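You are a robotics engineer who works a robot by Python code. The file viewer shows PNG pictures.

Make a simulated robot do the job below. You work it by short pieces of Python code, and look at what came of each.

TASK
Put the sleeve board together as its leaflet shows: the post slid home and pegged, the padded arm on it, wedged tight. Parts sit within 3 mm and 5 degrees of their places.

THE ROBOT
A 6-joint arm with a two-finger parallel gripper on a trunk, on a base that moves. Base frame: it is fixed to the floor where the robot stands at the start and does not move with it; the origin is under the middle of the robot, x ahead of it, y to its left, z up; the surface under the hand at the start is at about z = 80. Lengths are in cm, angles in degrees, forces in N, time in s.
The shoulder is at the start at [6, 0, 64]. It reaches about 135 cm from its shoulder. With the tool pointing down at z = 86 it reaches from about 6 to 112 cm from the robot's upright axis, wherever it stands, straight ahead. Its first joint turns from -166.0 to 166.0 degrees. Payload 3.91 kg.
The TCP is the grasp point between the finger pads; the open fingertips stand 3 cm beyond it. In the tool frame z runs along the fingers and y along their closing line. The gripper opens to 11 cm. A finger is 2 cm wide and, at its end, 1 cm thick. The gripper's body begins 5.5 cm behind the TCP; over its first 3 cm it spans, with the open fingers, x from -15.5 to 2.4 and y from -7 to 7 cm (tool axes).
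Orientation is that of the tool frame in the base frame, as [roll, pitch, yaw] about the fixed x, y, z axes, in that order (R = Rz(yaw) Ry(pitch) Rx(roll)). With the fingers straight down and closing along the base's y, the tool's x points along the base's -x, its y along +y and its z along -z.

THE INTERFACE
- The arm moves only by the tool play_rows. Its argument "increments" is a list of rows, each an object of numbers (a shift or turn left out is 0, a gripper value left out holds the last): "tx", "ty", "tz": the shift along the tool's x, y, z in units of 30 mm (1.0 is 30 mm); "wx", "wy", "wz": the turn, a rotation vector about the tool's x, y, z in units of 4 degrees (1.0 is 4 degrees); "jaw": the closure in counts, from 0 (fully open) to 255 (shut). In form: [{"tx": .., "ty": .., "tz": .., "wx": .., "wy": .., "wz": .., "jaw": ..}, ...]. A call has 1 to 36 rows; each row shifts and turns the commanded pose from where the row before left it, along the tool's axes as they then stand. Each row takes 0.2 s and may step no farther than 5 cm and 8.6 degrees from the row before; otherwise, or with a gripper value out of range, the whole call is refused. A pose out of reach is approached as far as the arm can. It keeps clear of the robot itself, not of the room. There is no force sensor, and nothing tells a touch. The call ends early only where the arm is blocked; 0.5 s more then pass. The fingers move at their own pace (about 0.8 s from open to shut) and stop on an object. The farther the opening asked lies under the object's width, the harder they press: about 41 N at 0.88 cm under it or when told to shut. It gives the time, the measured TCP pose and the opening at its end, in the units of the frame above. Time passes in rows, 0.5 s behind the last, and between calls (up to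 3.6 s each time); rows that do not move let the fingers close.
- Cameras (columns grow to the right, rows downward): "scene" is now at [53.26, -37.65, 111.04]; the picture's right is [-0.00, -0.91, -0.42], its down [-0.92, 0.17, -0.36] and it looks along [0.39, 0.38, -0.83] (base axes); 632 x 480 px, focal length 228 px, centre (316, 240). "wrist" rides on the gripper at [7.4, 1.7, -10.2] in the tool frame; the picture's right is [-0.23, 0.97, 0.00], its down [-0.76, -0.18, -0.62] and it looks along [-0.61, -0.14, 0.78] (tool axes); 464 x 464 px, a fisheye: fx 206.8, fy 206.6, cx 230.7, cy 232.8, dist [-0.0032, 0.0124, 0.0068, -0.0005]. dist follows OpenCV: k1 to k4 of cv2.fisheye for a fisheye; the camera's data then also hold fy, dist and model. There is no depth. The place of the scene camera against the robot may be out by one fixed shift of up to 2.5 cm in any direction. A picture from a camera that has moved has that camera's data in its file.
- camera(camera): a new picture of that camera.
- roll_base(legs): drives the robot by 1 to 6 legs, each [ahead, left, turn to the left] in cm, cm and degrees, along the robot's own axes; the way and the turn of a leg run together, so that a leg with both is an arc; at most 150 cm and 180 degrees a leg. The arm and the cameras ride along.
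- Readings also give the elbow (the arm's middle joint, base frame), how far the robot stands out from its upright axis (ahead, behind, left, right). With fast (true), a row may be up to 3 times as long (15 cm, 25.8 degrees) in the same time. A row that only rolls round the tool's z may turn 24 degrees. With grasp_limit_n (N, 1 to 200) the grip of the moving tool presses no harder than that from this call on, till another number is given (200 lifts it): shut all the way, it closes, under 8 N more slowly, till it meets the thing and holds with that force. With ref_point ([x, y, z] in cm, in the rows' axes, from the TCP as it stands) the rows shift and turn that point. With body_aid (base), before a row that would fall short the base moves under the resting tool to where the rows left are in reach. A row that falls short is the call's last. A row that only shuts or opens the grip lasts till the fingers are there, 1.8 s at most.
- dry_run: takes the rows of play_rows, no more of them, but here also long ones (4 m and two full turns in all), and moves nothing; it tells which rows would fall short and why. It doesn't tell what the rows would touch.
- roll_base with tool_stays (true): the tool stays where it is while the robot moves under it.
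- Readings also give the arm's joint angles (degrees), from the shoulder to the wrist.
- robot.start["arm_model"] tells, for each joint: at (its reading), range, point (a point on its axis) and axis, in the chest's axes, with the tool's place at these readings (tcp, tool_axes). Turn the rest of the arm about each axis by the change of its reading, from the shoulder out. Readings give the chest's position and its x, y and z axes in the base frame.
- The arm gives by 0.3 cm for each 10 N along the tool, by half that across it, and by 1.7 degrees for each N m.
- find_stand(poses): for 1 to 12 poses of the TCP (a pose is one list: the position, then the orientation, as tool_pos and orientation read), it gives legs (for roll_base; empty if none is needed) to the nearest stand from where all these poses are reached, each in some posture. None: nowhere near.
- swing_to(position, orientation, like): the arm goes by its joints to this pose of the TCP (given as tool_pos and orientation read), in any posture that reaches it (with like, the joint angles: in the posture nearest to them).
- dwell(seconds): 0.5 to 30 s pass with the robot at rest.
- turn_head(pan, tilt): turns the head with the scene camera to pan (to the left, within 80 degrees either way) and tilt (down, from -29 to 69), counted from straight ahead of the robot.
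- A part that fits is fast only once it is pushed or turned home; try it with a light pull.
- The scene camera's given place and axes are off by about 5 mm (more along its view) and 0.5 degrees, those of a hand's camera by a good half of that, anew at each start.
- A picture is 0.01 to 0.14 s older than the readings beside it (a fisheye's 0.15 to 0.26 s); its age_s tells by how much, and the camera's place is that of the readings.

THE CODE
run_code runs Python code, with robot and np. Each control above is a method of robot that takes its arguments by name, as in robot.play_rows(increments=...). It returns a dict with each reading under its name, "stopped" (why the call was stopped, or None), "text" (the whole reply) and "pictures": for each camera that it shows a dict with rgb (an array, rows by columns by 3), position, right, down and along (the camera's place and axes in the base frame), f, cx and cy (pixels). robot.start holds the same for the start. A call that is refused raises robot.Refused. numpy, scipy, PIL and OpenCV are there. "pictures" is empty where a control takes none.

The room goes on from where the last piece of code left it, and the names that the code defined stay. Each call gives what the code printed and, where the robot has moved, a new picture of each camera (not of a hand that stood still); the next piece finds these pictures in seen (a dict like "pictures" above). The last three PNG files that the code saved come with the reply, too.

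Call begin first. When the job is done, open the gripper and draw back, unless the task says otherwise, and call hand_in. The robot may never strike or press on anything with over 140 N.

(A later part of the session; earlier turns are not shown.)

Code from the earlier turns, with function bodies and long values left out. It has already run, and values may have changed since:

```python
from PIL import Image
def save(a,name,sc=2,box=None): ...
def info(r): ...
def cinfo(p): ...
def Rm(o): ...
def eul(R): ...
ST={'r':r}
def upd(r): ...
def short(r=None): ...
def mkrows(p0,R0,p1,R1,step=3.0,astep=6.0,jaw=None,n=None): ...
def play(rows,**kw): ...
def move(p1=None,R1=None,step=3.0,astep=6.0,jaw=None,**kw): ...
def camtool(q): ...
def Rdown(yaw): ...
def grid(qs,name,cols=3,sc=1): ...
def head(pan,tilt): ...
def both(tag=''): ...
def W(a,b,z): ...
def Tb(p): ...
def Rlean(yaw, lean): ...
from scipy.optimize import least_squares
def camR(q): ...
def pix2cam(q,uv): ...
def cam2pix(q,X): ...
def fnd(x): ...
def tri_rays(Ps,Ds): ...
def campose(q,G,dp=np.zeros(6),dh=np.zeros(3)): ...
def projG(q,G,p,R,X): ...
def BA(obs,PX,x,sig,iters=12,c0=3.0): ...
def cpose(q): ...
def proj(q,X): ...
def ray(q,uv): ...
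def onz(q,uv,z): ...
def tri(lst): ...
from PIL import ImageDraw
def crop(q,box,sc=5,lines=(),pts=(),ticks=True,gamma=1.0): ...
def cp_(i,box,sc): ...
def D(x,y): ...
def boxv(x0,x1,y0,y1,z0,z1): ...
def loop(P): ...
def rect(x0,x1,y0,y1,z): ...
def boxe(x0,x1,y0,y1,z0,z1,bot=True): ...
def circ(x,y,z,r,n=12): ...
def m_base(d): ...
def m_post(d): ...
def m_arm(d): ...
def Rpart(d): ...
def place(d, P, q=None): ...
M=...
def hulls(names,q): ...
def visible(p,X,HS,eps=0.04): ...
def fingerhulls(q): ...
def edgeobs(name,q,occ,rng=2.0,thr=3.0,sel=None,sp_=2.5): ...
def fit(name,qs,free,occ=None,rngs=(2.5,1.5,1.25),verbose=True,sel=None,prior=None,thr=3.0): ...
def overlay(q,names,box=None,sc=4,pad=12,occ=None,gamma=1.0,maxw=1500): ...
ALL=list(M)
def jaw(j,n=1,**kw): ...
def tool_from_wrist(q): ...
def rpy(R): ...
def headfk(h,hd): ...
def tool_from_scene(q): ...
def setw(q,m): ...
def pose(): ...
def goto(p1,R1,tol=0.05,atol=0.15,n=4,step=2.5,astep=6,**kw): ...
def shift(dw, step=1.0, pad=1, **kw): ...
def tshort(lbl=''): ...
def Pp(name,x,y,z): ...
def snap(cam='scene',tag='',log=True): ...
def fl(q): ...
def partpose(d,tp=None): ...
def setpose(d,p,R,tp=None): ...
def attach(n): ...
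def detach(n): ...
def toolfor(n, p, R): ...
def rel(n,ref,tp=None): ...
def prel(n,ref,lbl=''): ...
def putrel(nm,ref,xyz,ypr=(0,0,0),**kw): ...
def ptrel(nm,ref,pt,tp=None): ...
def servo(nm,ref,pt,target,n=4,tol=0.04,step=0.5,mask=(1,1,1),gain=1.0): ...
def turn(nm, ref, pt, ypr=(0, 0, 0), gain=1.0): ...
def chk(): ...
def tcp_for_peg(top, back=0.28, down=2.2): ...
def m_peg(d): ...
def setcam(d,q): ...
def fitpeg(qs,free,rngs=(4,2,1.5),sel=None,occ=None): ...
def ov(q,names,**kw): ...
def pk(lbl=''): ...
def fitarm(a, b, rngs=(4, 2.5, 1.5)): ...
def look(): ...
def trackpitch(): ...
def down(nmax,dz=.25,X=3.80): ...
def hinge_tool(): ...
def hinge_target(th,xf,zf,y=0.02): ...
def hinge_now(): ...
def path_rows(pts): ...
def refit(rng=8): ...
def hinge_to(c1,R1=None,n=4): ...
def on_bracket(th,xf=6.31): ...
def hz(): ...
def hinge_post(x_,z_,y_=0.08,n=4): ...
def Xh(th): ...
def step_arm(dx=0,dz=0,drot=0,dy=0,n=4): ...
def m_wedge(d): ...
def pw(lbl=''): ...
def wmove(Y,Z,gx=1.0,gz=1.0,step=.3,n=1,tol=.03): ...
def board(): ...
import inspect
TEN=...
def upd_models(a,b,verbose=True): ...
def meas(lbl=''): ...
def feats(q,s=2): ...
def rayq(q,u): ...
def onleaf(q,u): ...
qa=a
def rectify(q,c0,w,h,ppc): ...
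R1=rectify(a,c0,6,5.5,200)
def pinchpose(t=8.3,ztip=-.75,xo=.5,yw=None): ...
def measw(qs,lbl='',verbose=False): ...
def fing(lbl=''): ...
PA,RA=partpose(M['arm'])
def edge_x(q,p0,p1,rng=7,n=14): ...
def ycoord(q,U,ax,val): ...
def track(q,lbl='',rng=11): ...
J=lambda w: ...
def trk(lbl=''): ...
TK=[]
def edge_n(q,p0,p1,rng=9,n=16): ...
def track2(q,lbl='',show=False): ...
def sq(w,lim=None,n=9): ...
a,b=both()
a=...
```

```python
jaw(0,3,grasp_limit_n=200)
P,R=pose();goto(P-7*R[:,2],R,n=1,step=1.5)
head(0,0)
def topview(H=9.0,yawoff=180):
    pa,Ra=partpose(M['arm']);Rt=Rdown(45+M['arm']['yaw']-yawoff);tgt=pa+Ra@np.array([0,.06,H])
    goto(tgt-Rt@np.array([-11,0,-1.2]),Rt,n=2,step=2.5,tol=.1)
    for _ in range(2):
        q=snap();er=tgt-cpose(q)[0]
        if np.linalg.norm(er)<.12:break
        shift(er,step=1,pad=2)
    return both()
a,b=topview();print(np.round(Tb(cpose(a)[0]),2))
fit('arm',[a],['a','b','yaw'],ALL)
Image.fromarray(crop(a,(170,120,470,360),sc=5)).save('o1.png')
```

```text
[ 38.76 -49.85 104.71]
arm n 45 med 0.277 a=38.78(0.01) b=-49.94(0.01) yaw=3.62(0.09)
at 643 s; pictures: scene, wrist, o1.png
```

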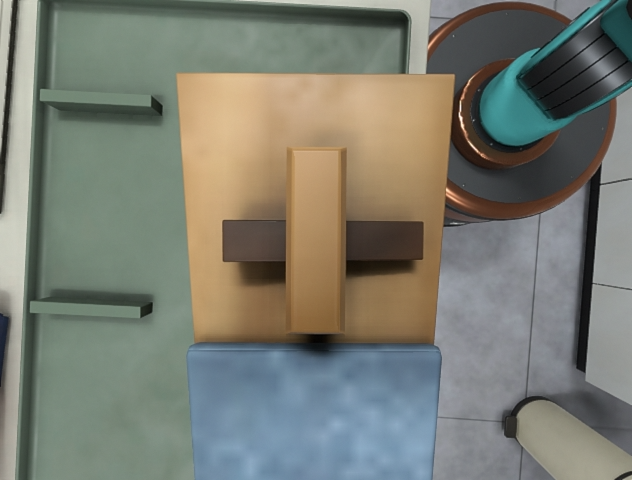

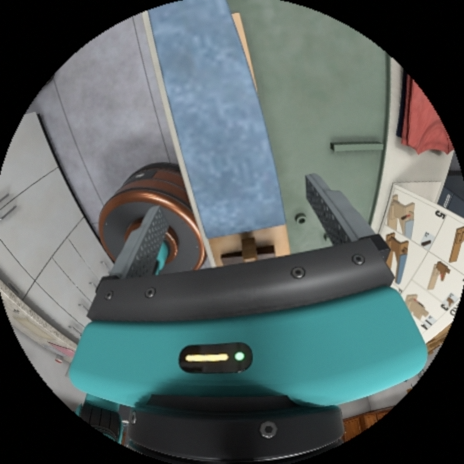

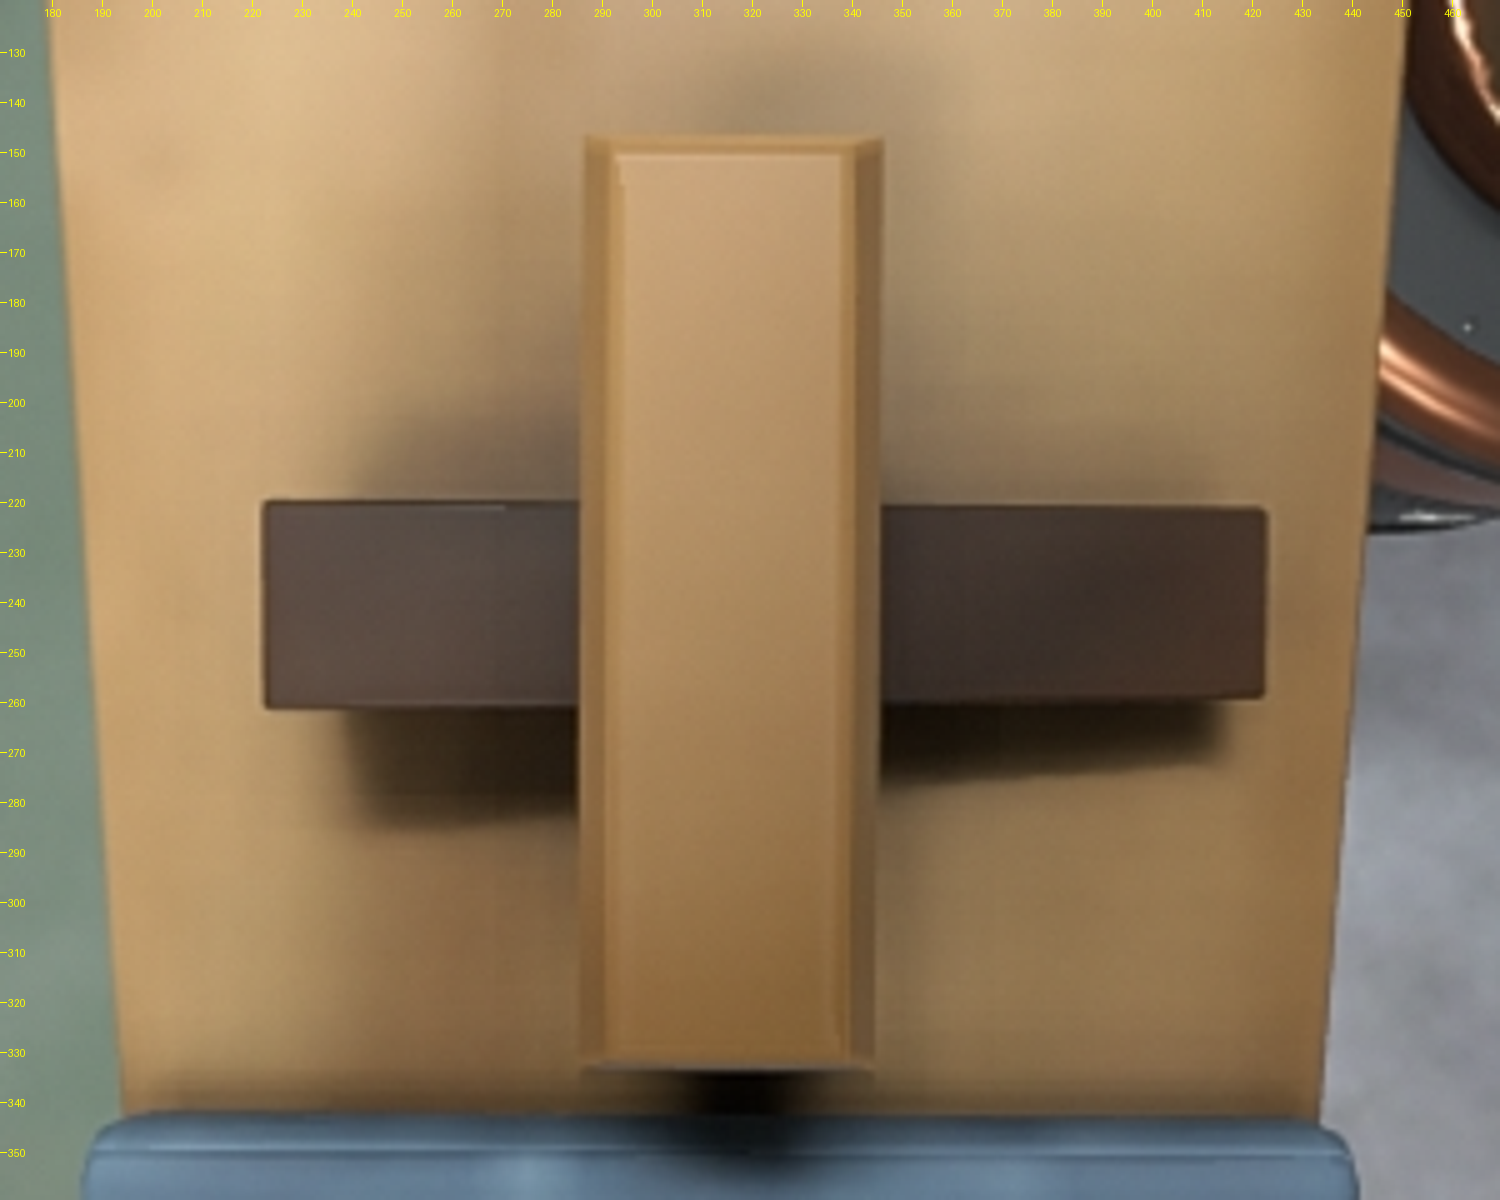

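```python
def topmeas(q,lbl=''):
    pa,Ra=partpose(M['arm']);cp,cR=cpose(q);cp=Ra.T@(cp-pa);cR=Ra.T@cR
    P=lambda X:(lambda v:np.array([q['cx']+q['f']*v[0]/v[2],q['cy']+q['f']*v[1]/v[2]]))(cR.T@(np.array(X,float)-cp))
    def E(A,B,rng=7):
        U=edge_n(q,P(A),P(B),rng);D=np.c_[(U[:,0]-q['cx'])/q['f'],(U[:,1]-q['cy'])/q['f'],np.ones(len(U))]@cR.T
        z=np.linspace(A[2],B[2],len(U));return cp+D*((z-cp[2])/D[:,2])[:,None]
    md=lambda X,k:np.median(X[:,k])
    y1=md(E((-.4,-3.15,1.55),(.5,-3.15,1.55),10),1);y2=md(E((-.4,3.8,.76),(.5,3.8,.76),10),1)
    t1=md(E((-.3,-.75,2.86),(.4,-.75,2.86)),1);t2=md(E((-.3,.85,2.86),(.4,.85,2.86)),1)
    hw=lambda x:5.469-.0645*(x+6.46)
    L=E((-5.5,-hw(-5.5),0),(3,-hw(3),0),5);R=E((-5.5,hw(-5.5),0),(3,hw(3),0),5);ya=np.median(L[:,1]+R[:,1])/2
    ws=[md(E((s*.69,-2.9,1.52),(s*.69,-1.4,1.35)),0) for s in(-1,1)]+[md(E((s*.69,2,.97),(s*.69,3.4,.8)),0) for s in(-1,1)]
    yc=(y1+y2)/2-.033   # top-face centre -> body centre
    print(lbl,'cam',np.round(cp,2),'wedge ends %.3f %.3f (L %.3f) widths %.3f %.3f x %.3f | tenon %.3f %.3f (w %.3f) arm c %.3f | body centre - tenon %.3f, - arm %.3f'%(y1,y2,y2-y1,ws[1]-ws[0],ws[3]-ws[2],np.mean(ws),t1,t2,t2-t1,ya,yc-(t1+t2)/2,yc-ya))
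topmeas(a)
g=R1.mean(2);pr=g[:,570:630].mean(1);pt=np.r_[g[:,470:530].T,g[:,670:730].T].mean(0);pb=g[:,900:1080].mean(1)
import matplotlib
```

```text
cam [-0.08  0.1   8.97] wedge ends -2.967 3.947 (L 6.914) widths 1.371 1.371 x 0.018 | tenon -0.719 0.891 (w 1.610) arm c 0.034 | body centre - tenon 0.371, - arm 0.424
Traceback (most recent call last):
  File "code103", line 17, in <module>
    import matplotlib
ModuleNotFoundError: No module named 'matplotlib'
at 643 s; pictures: none, as the robot has not moved
```

```python
g=R1.mean(2);pr=g[:,570:630].mean(1);pt=np.r_[g[:,470:530].T,g[:,670:730].T].mean(0)
for nm,p_,rs in(('wedge',pr,[(300,345),(765,815)]),('tenon',pt,[(480,530),(585,635)])):
    for r0,r1 in rs: print(nm,r0,np.round(p_[r0:r1:3]).astype(int))
Image.fromarray(crop(qa,(285,215,340,285),sc=16,ticks=False)).save('lc.png')
```

```text
wedge 300 [113 113 113 114 119 125 126 114  90  65  50  47  51  55  57]
wedge 765 [ 54  51  50  52  59  69  83  99 115 125 128 125 119 114 112 111 112]
tenon 480 [114 118 122 125 118 101  80  62  53  53  56  59  62  71  85  99 109]
tenon 585 [113 103  86  69  56  49  46  47  53  65  83 102 115 121 120 117 115]
at 643 s; pictures: lc.png
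```

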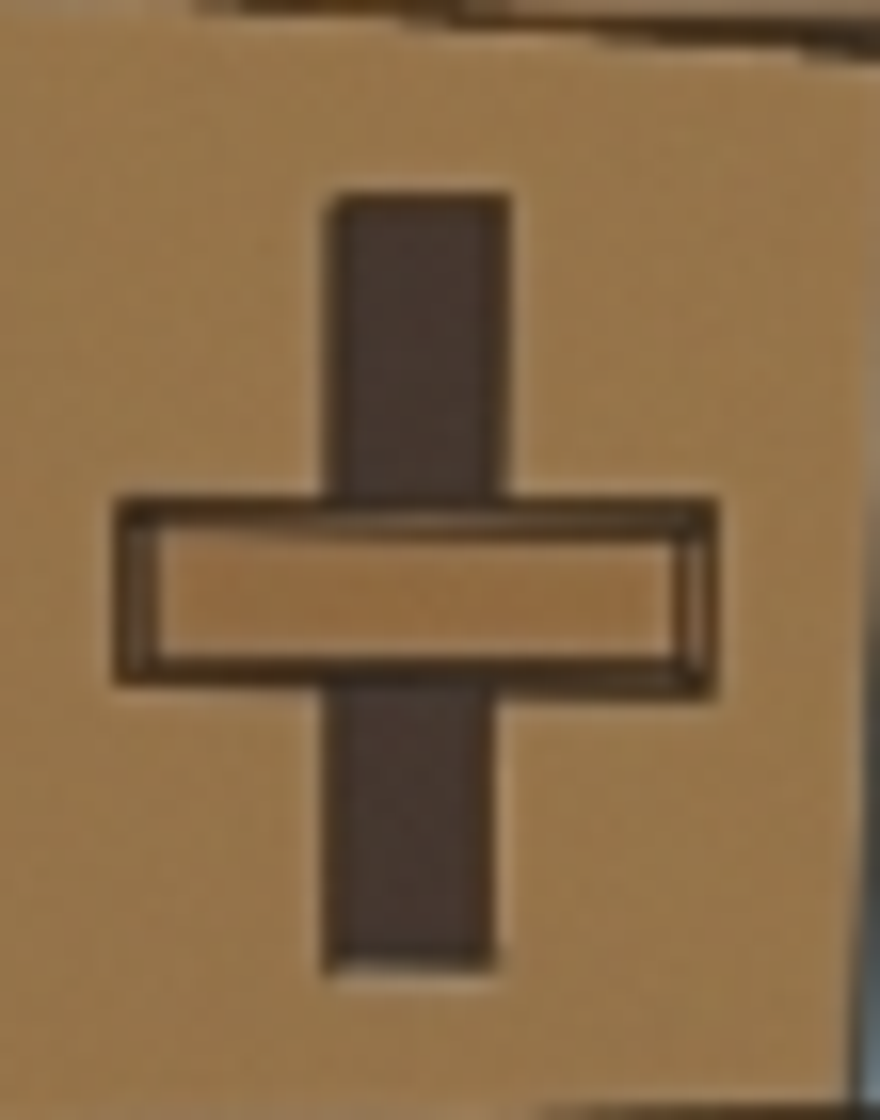

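```python
M['wedge']['b']+=0.15
def backpose(t=6.0,ztip=-.68,xo=.5,ytip=3.92):
    pa,Ra=partpose(M['arm']);t_=np.radians(t)
    P1=np.array([-(5.469-.0645*(6.46+xo-1)),ztip]);P2=np.array([ytip,.76])
    u=np.array([np.cos(t_),np.sin(t_)]);d=np.array([np.sin(t_),-np.cos(t_)])
    c=(P1+P2)@u/2*u+(P1@d-3)*d
    X=np.array([1.,0,0]);Z=np.r_[0,d];Rt=np.c_[X,np.cross(Z,X),Z]
    return pa+Ra@np.r_[xo,c],Ra@Rt,(P2-P1)@u
M['arm']['b']=-49.90;M['arm']['a']=38.74;M['arm']['yaw']=3.7
pb_,Rb,wb=backpose();print(np.round(Tb(pb_),2),wb)
goto(pb_-8*Rb[:,2],Rb,n=2,step=2,tol=.1)
head(0,25)
goto(pb_-2.5*Rb[:,2],Rb,n=2,step=1.5)
goto(pb_,Rb,n=3,step=.8)
a,b=both();fing()
Image.fromarray(ov(a,['wedge','post','arm'],box=(0,0,632,480),sc=2.2)).save('o1.png')
Image.fromarray(ov(b,['wedge','post','arm'],box=(110,120,370,290),sc=5)).save('o2.png')
```

```text
[ 39.31 -50.74  98.52] 9.105772955700669
 tips in arm frame [array([ 0.48, -6.  , -0.72]), array([0.52, 4.9 , 0.37])]
at 652 s; pictures: scene, wrist, o1.png, o2.png
```

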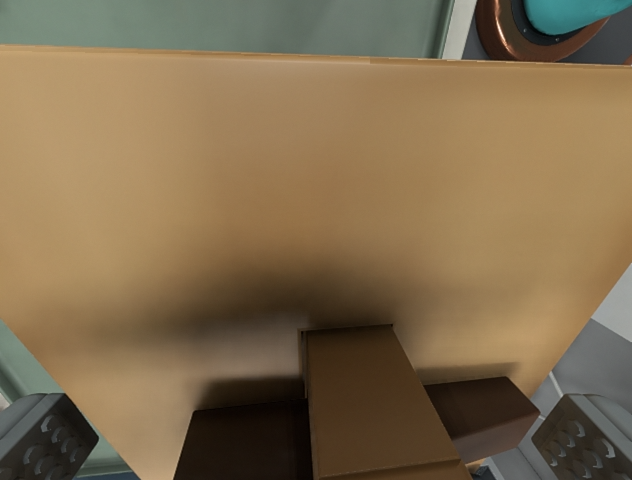

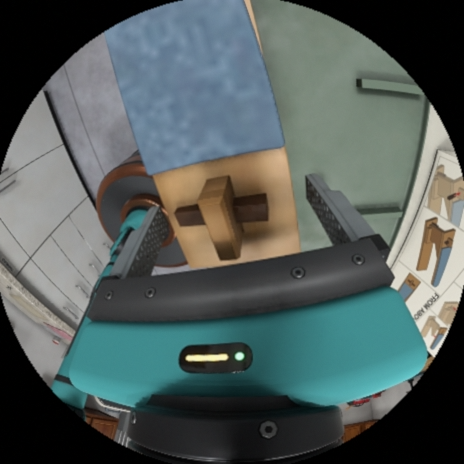

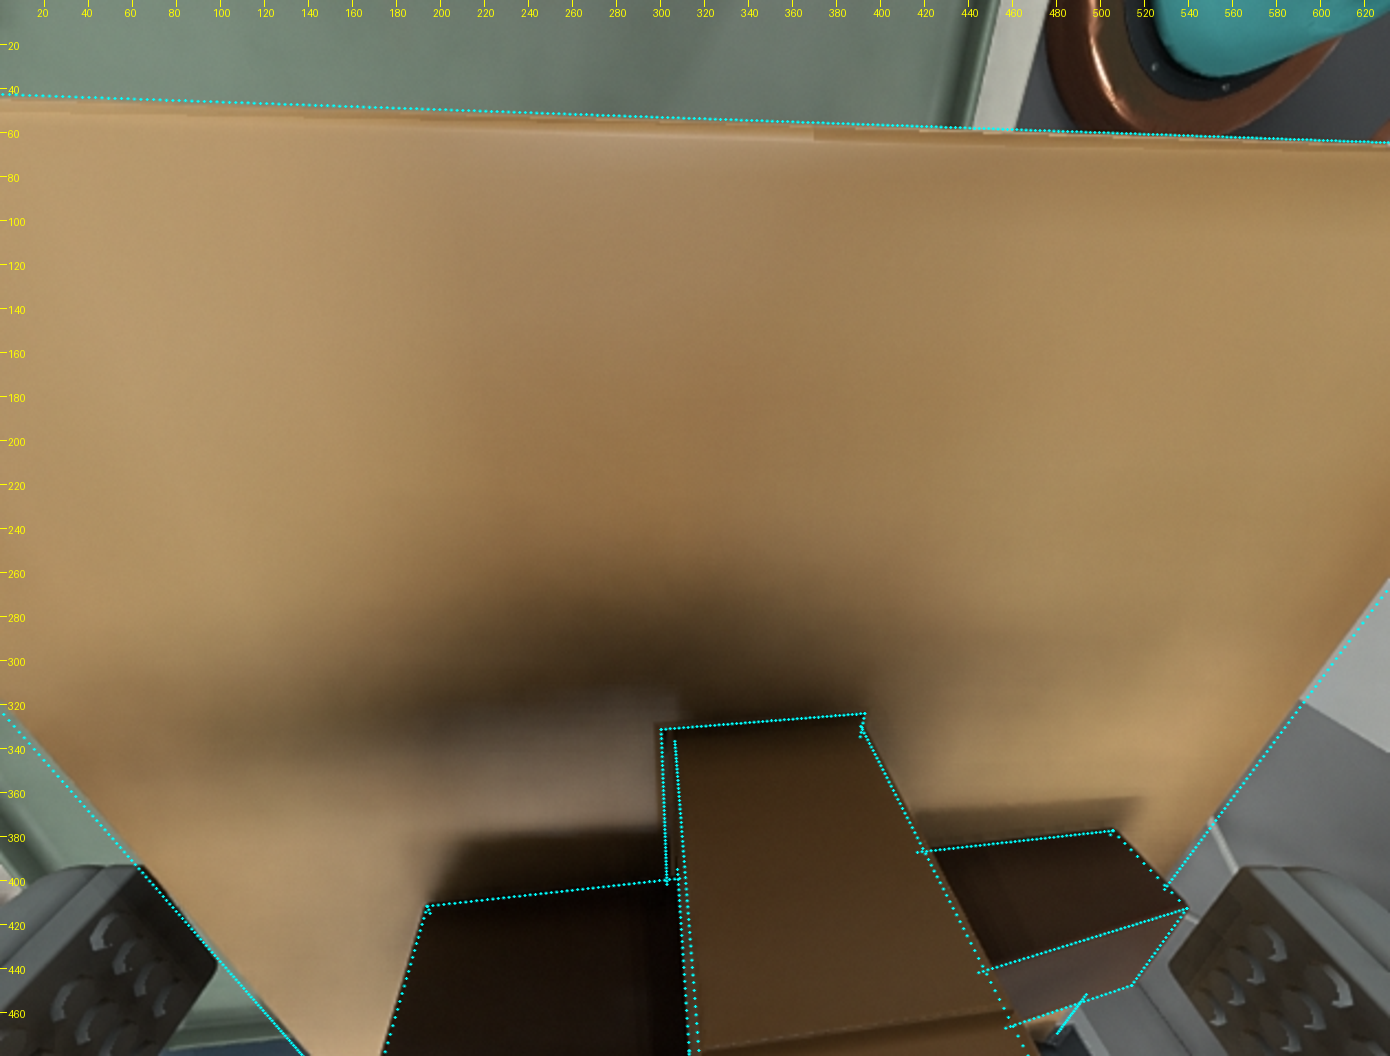

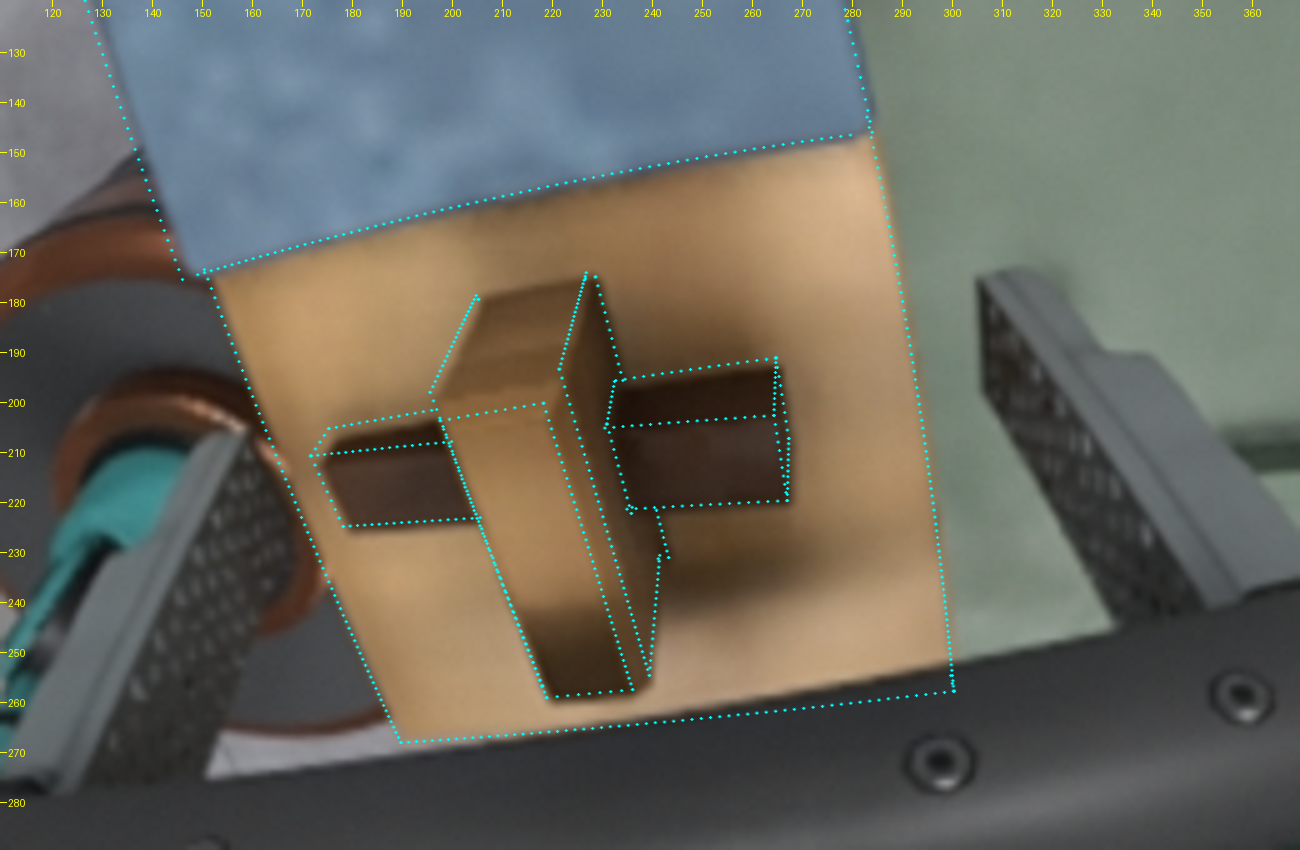

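```python
def track3(q,lbl='',show=True):
    cp,cR=cpose(q);cp=RA.T@(cp-PA);cR=RA.T@cR
    P=lambda X,dc=0:(lambda v:np.array([q['cx']+q['f']*v[0]/v[2],q['cy']+q['f']*v[1]/v[2]]))(cR.T@(np.array(X,float)-cp-dc))
    def bp(U,ax,val,dc):
        D=np.c_[(U[:,0]-q['cx'])/q['f'],(U[:,1]-q['cy'])/q['f'],np.ones(len(U))]@cR.T;c=cp+dc
        return c+D*((val-c[ax])/D[:,ax])[:,None]
    hw=lambda x:5.469-.0645*(x+6.46)
    UL=edge_n(q,P((-2.3,-hw(-2.3),0)),P((-1.4,-hw(-1.4),0)));UR=edge_n(q,P((-2.8,hw(-2.8),0)),P((-1.2,hw(-1.2),0)));UB=edge_n(q,P((-6.46,-3.5,0)),P((-6.46,1,0)))
    def f(dc):
        L=bp(UL,2,0,dc);R=bp(UR,2,0,dc);B=bp(UB,2,0,dc)
        return [np.median(L[:,1]+hw(L[:,0])),np.median(R[:,1]-hw(R[:,0])),np.median(B[:,0]+6.46)]
    dc=least_squares(f,np.zeros(3)).x
    xs=-.52;xt=-2.45
    U1=edge_n(q,P((xs,-3.2,.15),dc),P((xs,-3.17,.8),dc),14)
    U4=edge_n(q,P((xt,.87,.1),dc),P((xt,.87,.45),dc),7)
    U5=edge_n(q,P((xs,2.4,0),dc),P((xs,3.4,0),dc),6);xs=np.median(bp(U5,2,0,dc)[:,0])
    y1=np.median(bp(U1,0,xs,dc)[:,1]);y4=np.median(bp(U4,0,-2.48,dc)[:,1])
    if not TK: TK.append((y1,y4))
    d1,d4=y1-TK[0][0],y4-TK[0][1]
    print(lbl,'w',q['w'],'dc',np.round(dc,2),'xs %.2f | wedge %.3f tenon %.3f | wedge-tenon %.3f wedge-arm %.3f'%(xs,y1,y4,OFF0[0]+d1-d4,OFF0[1]+d1))
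    if show:
        im=Image.fromarray(np.asarray(q['rgb']).astype(np.uint8)).resize((632*2,480*2),Image.BICUBIC);d=ImageDraw.Draw(im)
        for U in(UL,UR,UB,U1,U4,U5):
            for u in U: x,y=(u+.5)*2-.5;d.ellipse([x-1,y-1,x+1,y+1],fill=(0,255,255))
        im.save('t.png')
    return OFF0[0]+d1-d4
TK=[];OFF0=(.371,.424);track3(a,'ref')
jaw(J(9.5),4,grasp_limit_n=200);a,b=both();track3(a,'9.5');fing()
for lim in(2,3,4):
    jaw(J(8.87),10,grasp_limit_n=lim);upd(robot.dwell(seconds=1.5));a,b=both();d=track3(a,'%g N'%lim);fing()
    if d<.33: break
```

```text
ref w 10.95 dc [0.   0.   0.04] xs -0.54 | wedge -3.071 tenon 0.818 | wedge-tenon 0.371 wedge-arm 0.424
9.5 w 9.43 dc [-0.   -0.    0.05] xs -0.54 | wedge -3.073 tenon 0.819 | wedge-tenon 0.368 wedge-arm 0.422
 tips in arm frame [array([ 0.54, -5.23, -0.67]), array([0.57, 4.15, 0.28])]
2 N w 9.1 dc [ 0.01 -0.04  0.04] xs -0.53 | wedge -3.121 tenon 0.813 | wedge-tenon 0.326 wedge-arm 0.374
 tips in arm frame [array([ 0.51, -5.08, -0.66]), array([0.55, 3.97, 0.27])]
at 658 s; pictures: scene, wrist, t.png
```

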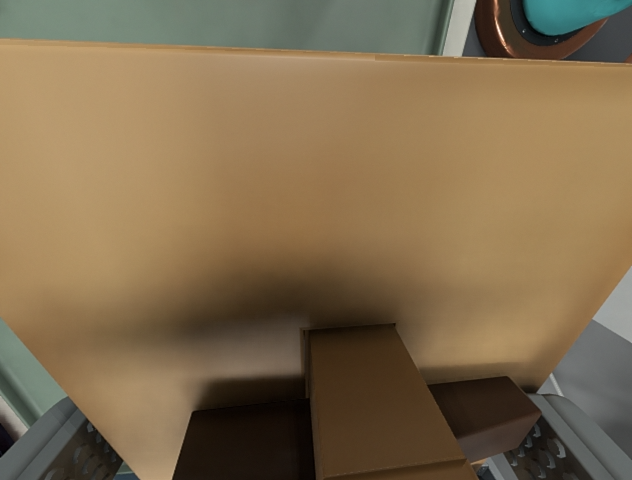

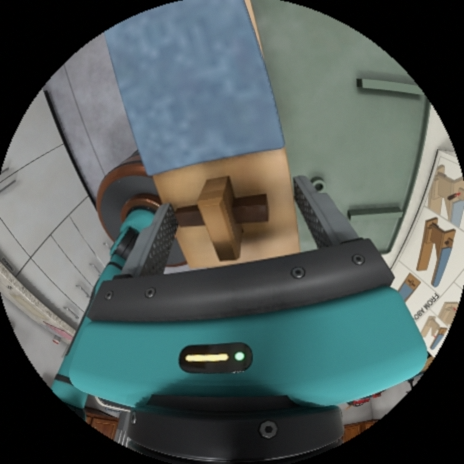

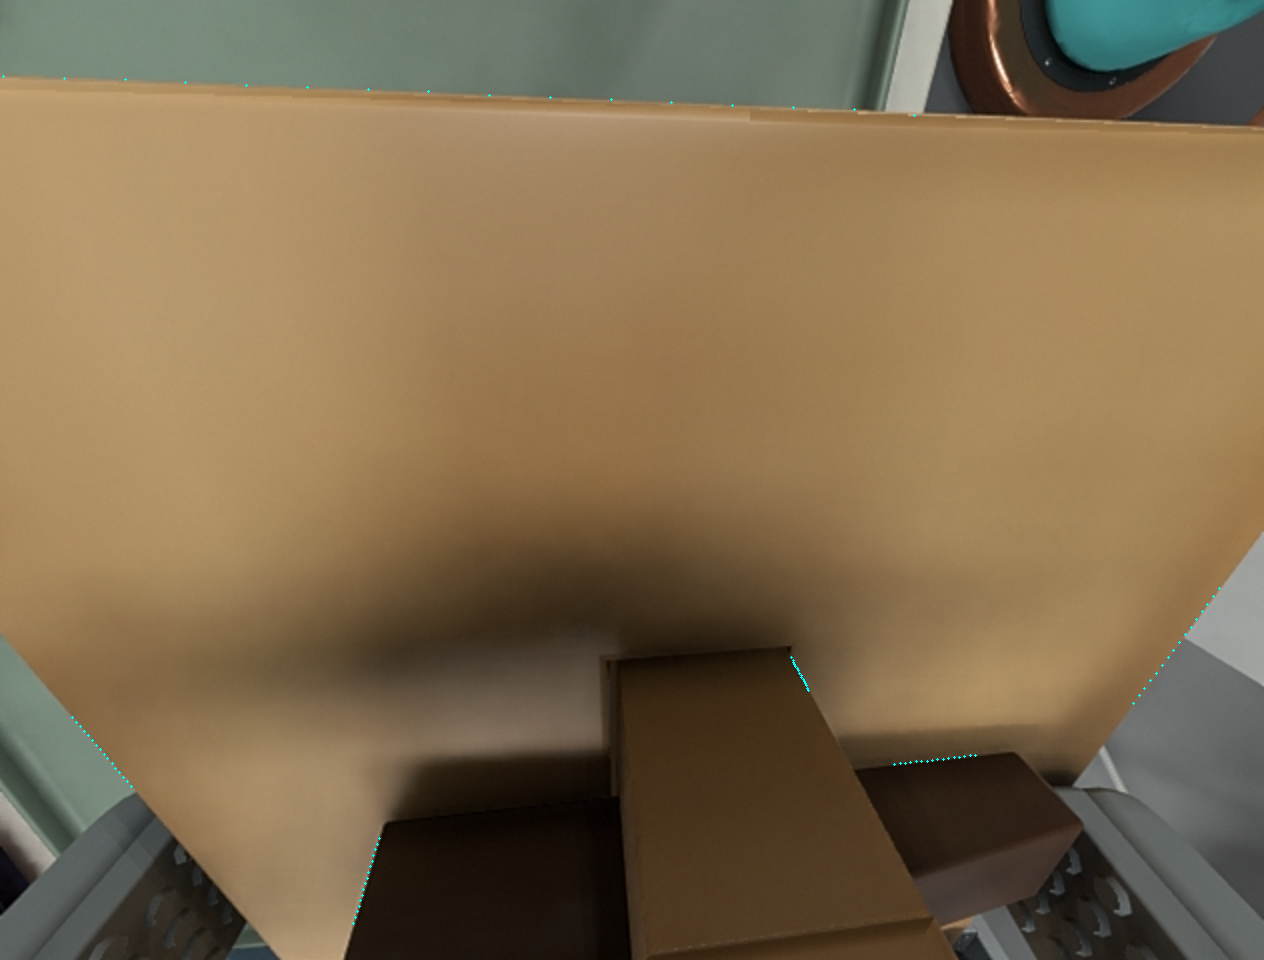

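```python
for k in range(5):
    upd(robot.dwell(seconds=1.0));a=snap();d=track3(a,'t+%d'%k)
    if d<.27:break
print(ST['r']['text'][:900])
```

```text
t+0 w 9.1 dc [ 0.01 -0.04  0.04] xs -0.53 | wedge -3.129 tenon 0.814 | wedge-tenon 0.317 wedge-arm 0.366
t+1 w 9.1 dc [ 0.   -0.03  0.04] xs -0.53 | wedge -3.137 tenon 0.814 | wedge-tenon 0.309 wedge-arm 0.358
t+2 w 9.1 dc [ 0.   -0.03  0.04] xs -0.53 | wedge -3.143 tenon 0.815 | wedge-tenon 0.302 wedge-arm 0.352
t+3 w 9.1 dc [ 0.   -0.03  0.04] xs -0.53 | wedge -3.150 tenon 0.815 | wedge-tenon 0.295 wedge-arm 0.345
t+4 w 8.68 dc [-0.02 -0.05 -0.04] xs -0.66 | wedge -3.326 tenon 0.907 | wedge-tenon 0.027 wedge-arm 0.168
clock: 663.0
tool_pos: [63.79, -8.14, 98.58]
orientation: [-174.1, 0.6, 48.5]
width: 8.68
joint angles: [8.9, 0.4, 0.0, 98.7, 2.6, 86.1, 122.4]
elbow: [11.27, -0.92, 123.25]
robot x, y, heading: [-0.22, 0.12, 0.0]
stands out: [73.5, 30.5, 30.5, 30.5]
chest position: [6.21, 0.03, 63.87]
chest axes: [[1.0, 0.0, -0.0031], [0.0, 1.0, 0.0005], [0.0031, -0.0005, 1.0]]
head pan, tilt: [0.0, 24.9]
at 663 s; pictures: scene, wrist, t.png
```

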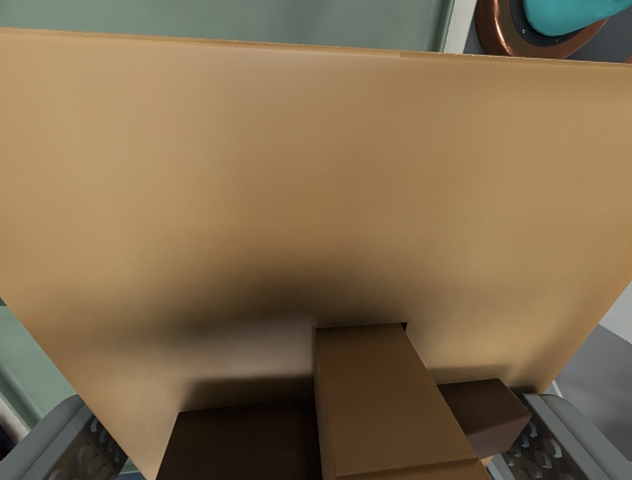

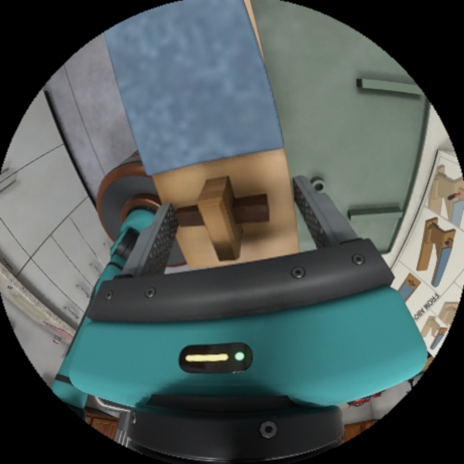

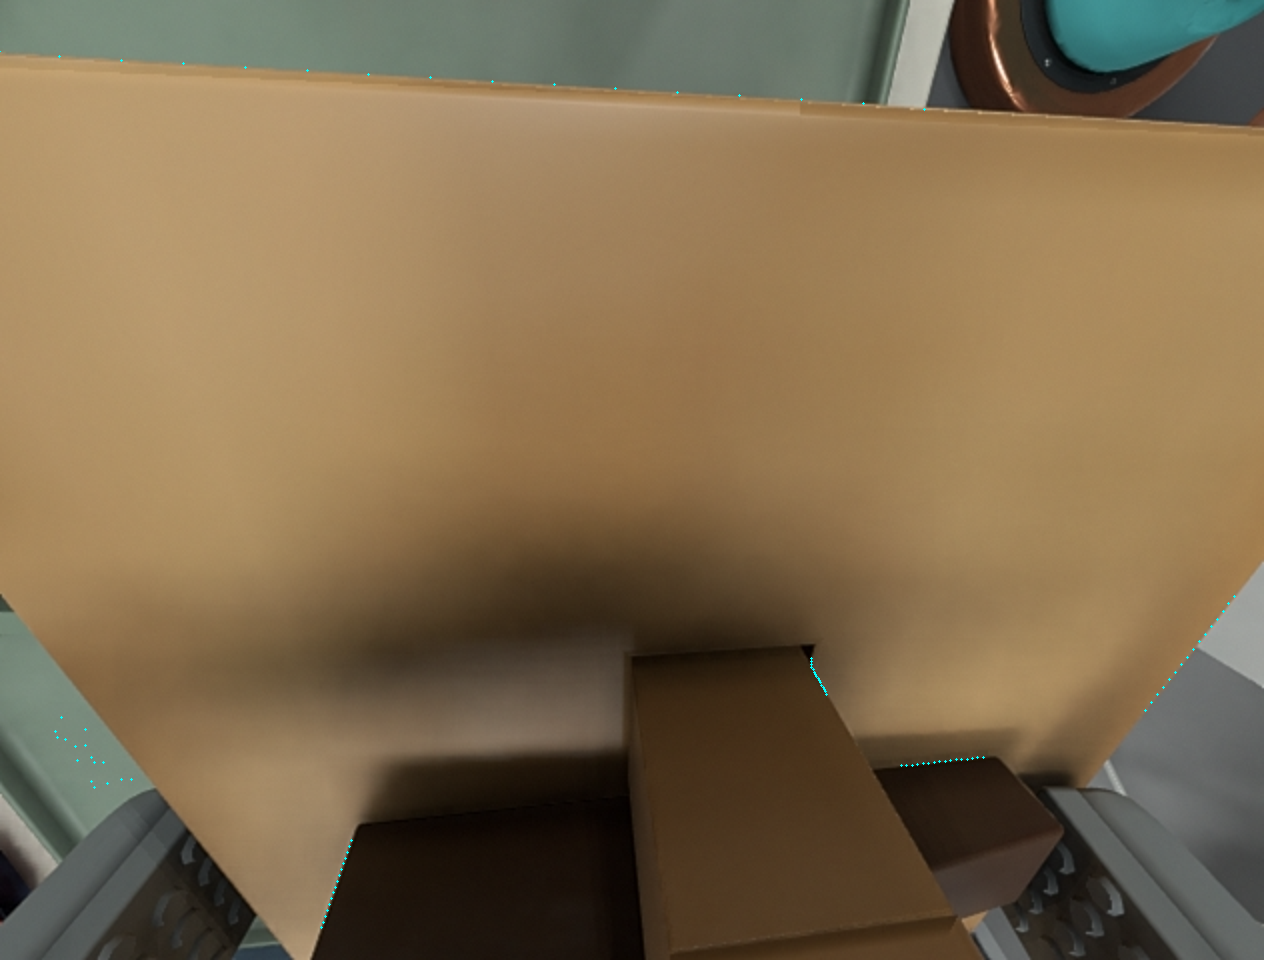

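```python
jaw(0,4,grasp_limit_n=200)
P,R=pose();goto(P-7*R[:,2],R,n=1,step=1.5)
a1,b1=both()
head(0,0)
a2,b2=topview()
M['wedge']['b']-=.2;M['arm']['b']+=.15;M['post']['b']+=.12
fit('arm',[a1,b1,a2,b2],['a','b','yaw'],ALL,rngs=(6,4,2.5,1.5))
topmeas(a2)
Image.fromarray(ov(a2,['arm'],occ=ALL,box=(150,50,480,480),sc=3)).save('o1.png')
Image.fromarray(crop(a1,(150,130,480,430),sc=4,gamma=.8)).save('o2.png')
```

```text
arm n 273 med 0.264 a=38.73(0.00) b=-49.74(0.00) yaw=2.82(0.03)
 cam [ 0.1  -0.13  8.94] wedge ends -3.443 3.475 (L 6.918) widths 1.365 1.359 x 0.076 | tenon -0.810 0.800 (w 1.610) arm c 0.032 | body centre - tenon -0.012, - arm -0.049
at 671 s; pictures: scene, wrist, o1.png, o2.png
```

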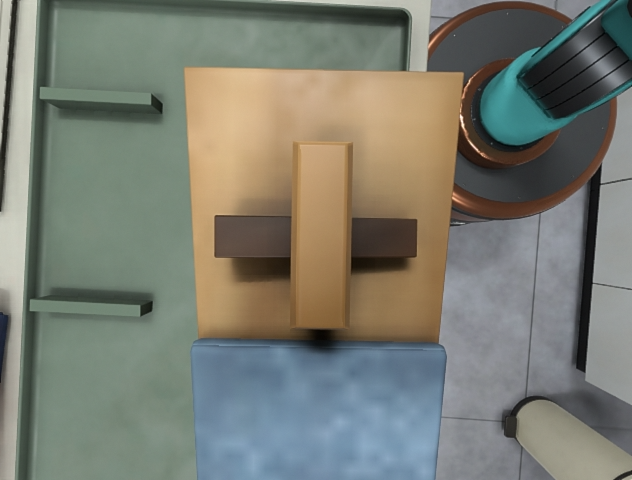

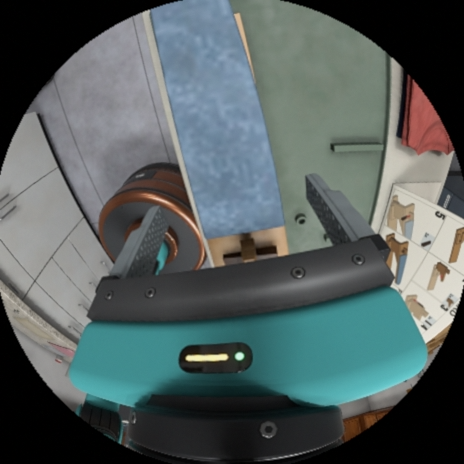

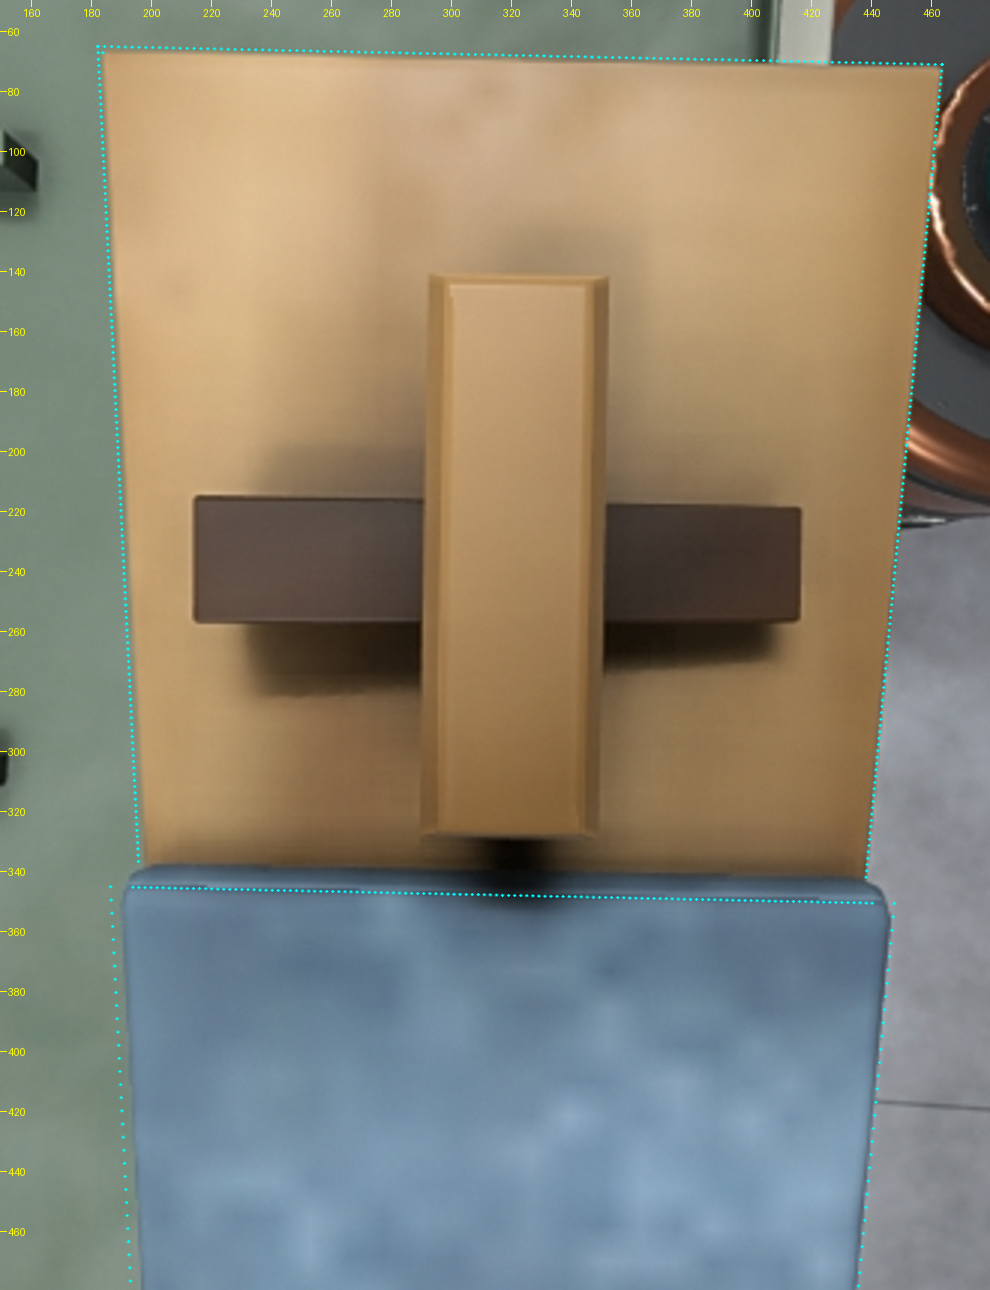

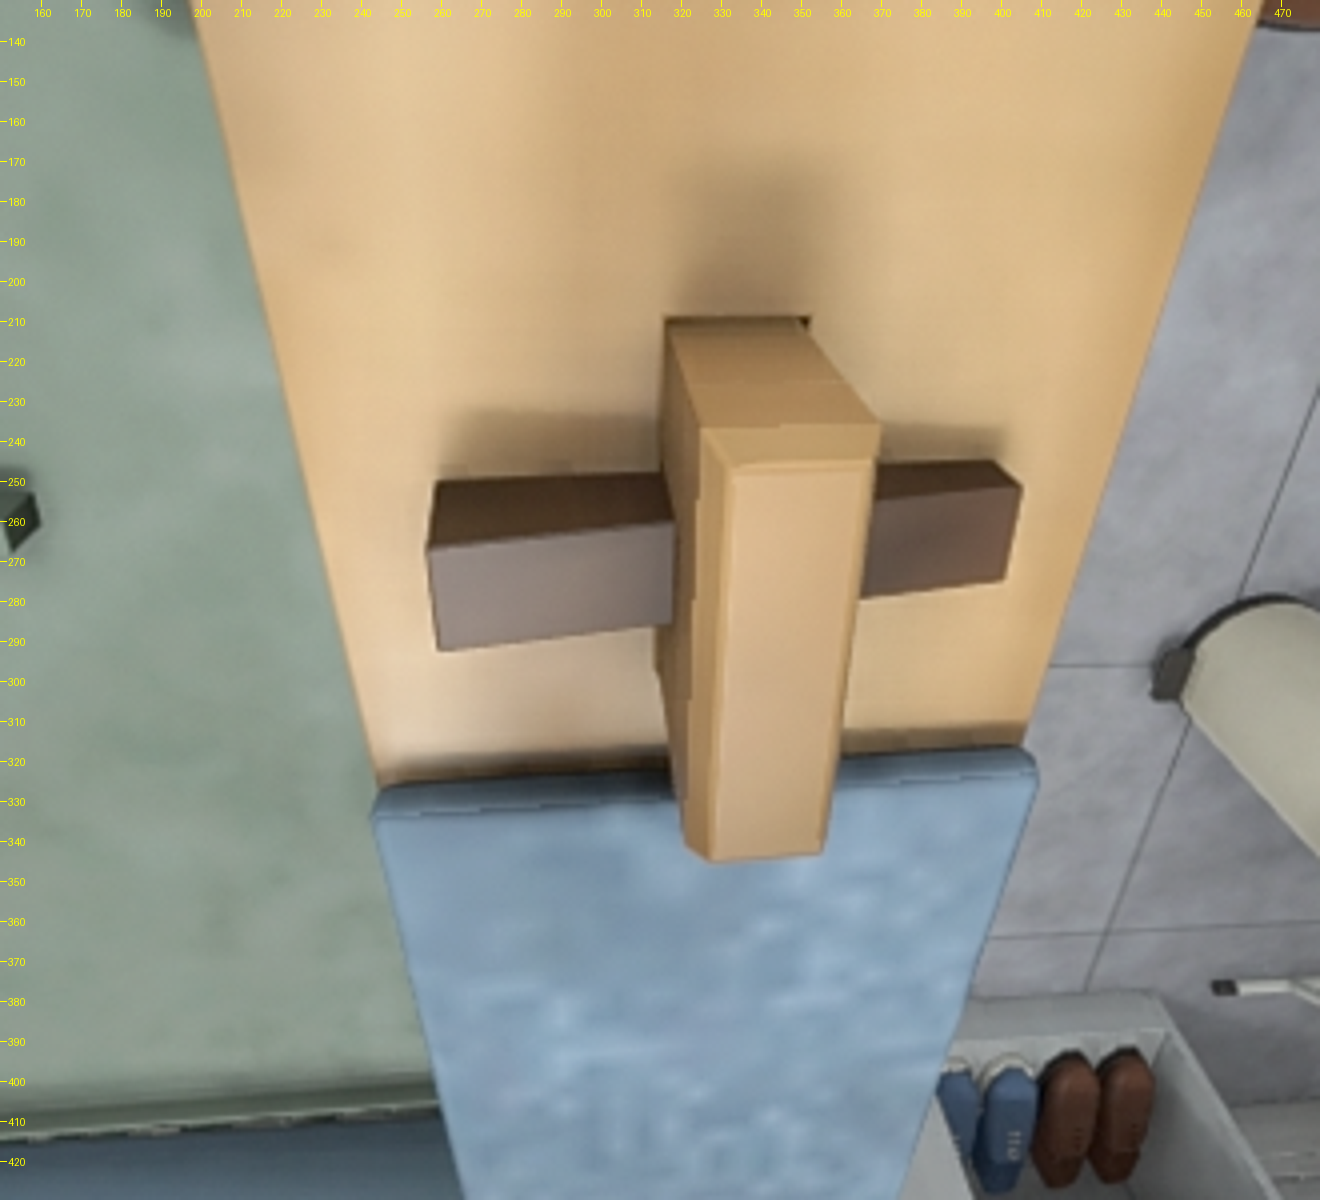

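```python
fit('wedge',[a1,b1,a2,b2],['a','b','yaw'],ALL,rngs=(6,4,2.5,1.5));M['post']['yaw']=3.0
fit('post',[a1,b1,a2,b2],['a','b','yaw'],ALL,sel=TEN,rngs=(4,2.5,1.5))
fit('base',[a1,b1,a2,b2],['a','b','yaw'],ALL,rngs=(4,2.5,1.5))
prel('wedge','post');prel('wedge','arm');prel('arm','post');prel('arm','base');prel('post','base')
PA,RA=partpose(M['arm'])
pp,Rp,wp=pinchpose(yw=.21);print(wp)
goto(pp-8*Rp[:,2],Rp,n=2,step=2,tol=.1)
head(0,25)
goto(pp-2.5*Rp[:,2],Rp,n=2,step=1.5)
goto(pp,Rp,n=3,step=.8)
jaw(J(9.2),5);a,b=both();fing()
src=inspect.getsource(track2).replace('def track2(q,lbl=\'\',show=False):','def track2(q,lbl=\'\',show=False,yo=0.):').replace("P((xs,-3.22,.1),dc),P((xs,-3.2,.45),dc),14","P((xs,-3.22+yo,.08),dc),P((xs,-3.2+yo,.3),dc),7").replace("P((xs,3.77,.15),dc),P((xs,3.79,.6),dc),14","P((xs,3.77+yo,.15),dc),P((xs,3.79+yo,.6),dc),14").replace("-.72,.25","-.79,.25").replace("-.72,.7","-.79,.7").replace(".87,.3",".78,.3").replace(".87,1.0",".78,1.0").replace("xs=-.57","xs=-.5")
exec(src)
track2(a,'start',True,yo=-.36)
```

```text
wedge n 210 med 0.349 a=38.83(0.00) b=-49.77(0.00) yaw=93.47(0.09)
post n 295 med 0.317 a=34.88(0.00) b=-49.88(0.01) yaw=2.86(0.08)
base n 28 med 0.117 a=32.21(0.07) b=-50.12(0.04) yaw=2.80(0.10)
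 wedge in post [ 3.79 -0.05 13.68] [-0.25  0.5  90.61] w 10.97 
 wedge in arm [ 0.1  -0.04 -0.01] [ 0.08  0.38 90.65] w 10.97 
 arm in post [ 3.7  -0.01 13.69] [-0.11 -0.33 -0.04] w 10.97 
 arm in base [ 6.53  0.07 13.77] [0.06 0.36 0.02] w 10.97 
 post in base [2.67 0.12 0.13] [0.17 0.69 0.06] w 10.97 
8.534772452852586
 tips in arm frame [array([ 0.47, -3.64,  0.59]), array([ 0.53,  5.44, -0.75])]
start w 9.17 dc [ 0.   -0.02  0.04] xs -0.48 xt -2.49 | wedge -3.602 3.483 (L 7.08) tenon -0.775 0.770 | wedge-arm -0.059  wedge-tenon -0.057
at 682 s; pictures: scene, wrist, t.png
```

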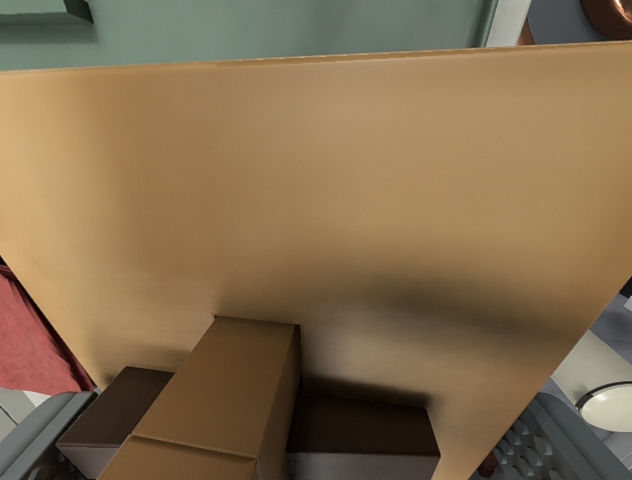

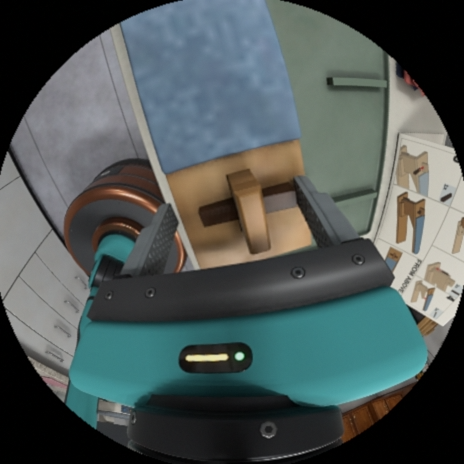

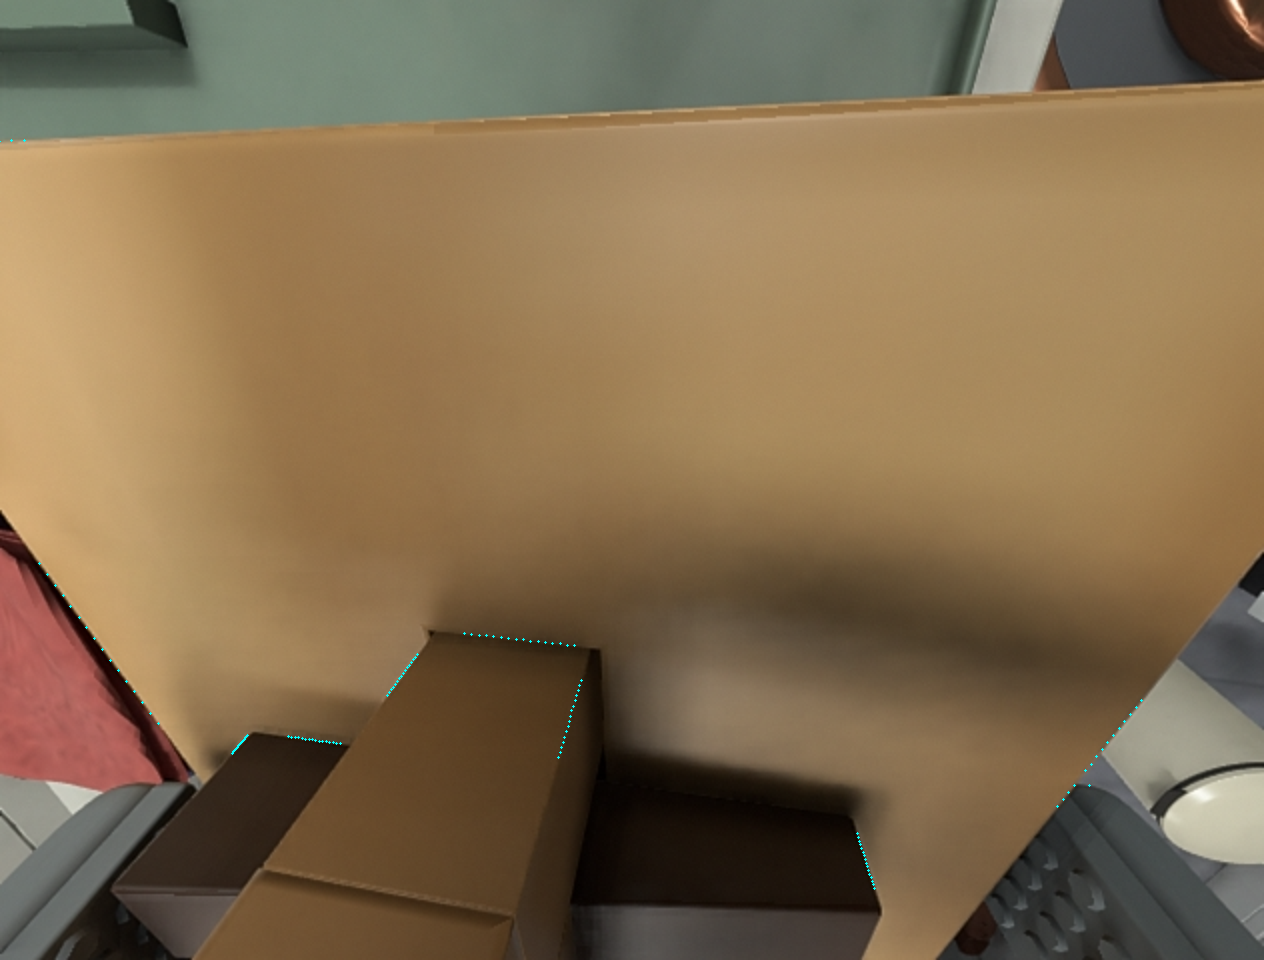

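```python
jaw(J(8.53),9,grasp_limit_n=1)
for k in range(4):
    a=snap();yo=float(np.clip(8.79-a['w']-.34,-.36,0));d=track2(a,'1 N t%d'%k,True,yo=yo)
    if d>.225: break
    upd(robot.dwell(seconds=1))
print('true',d+.05);fing()
```

```text
1 N t0 w 8.54 dc [-0.02  0.05  0.05] xs -0.50 xt -2.50 | wedge -3.225 3.845 (L 7.07) tenon -0.704 0.845 | wedge-arm 0.310  wedge-tenon 0.239
true 0.28942306256961464
 tips in arm frame [array([ 0.43, -3.32,  0.49]), array([ 0.47,  5.14, -0.73])]
at 684 s; pictures: scene, wrist, t.png
```

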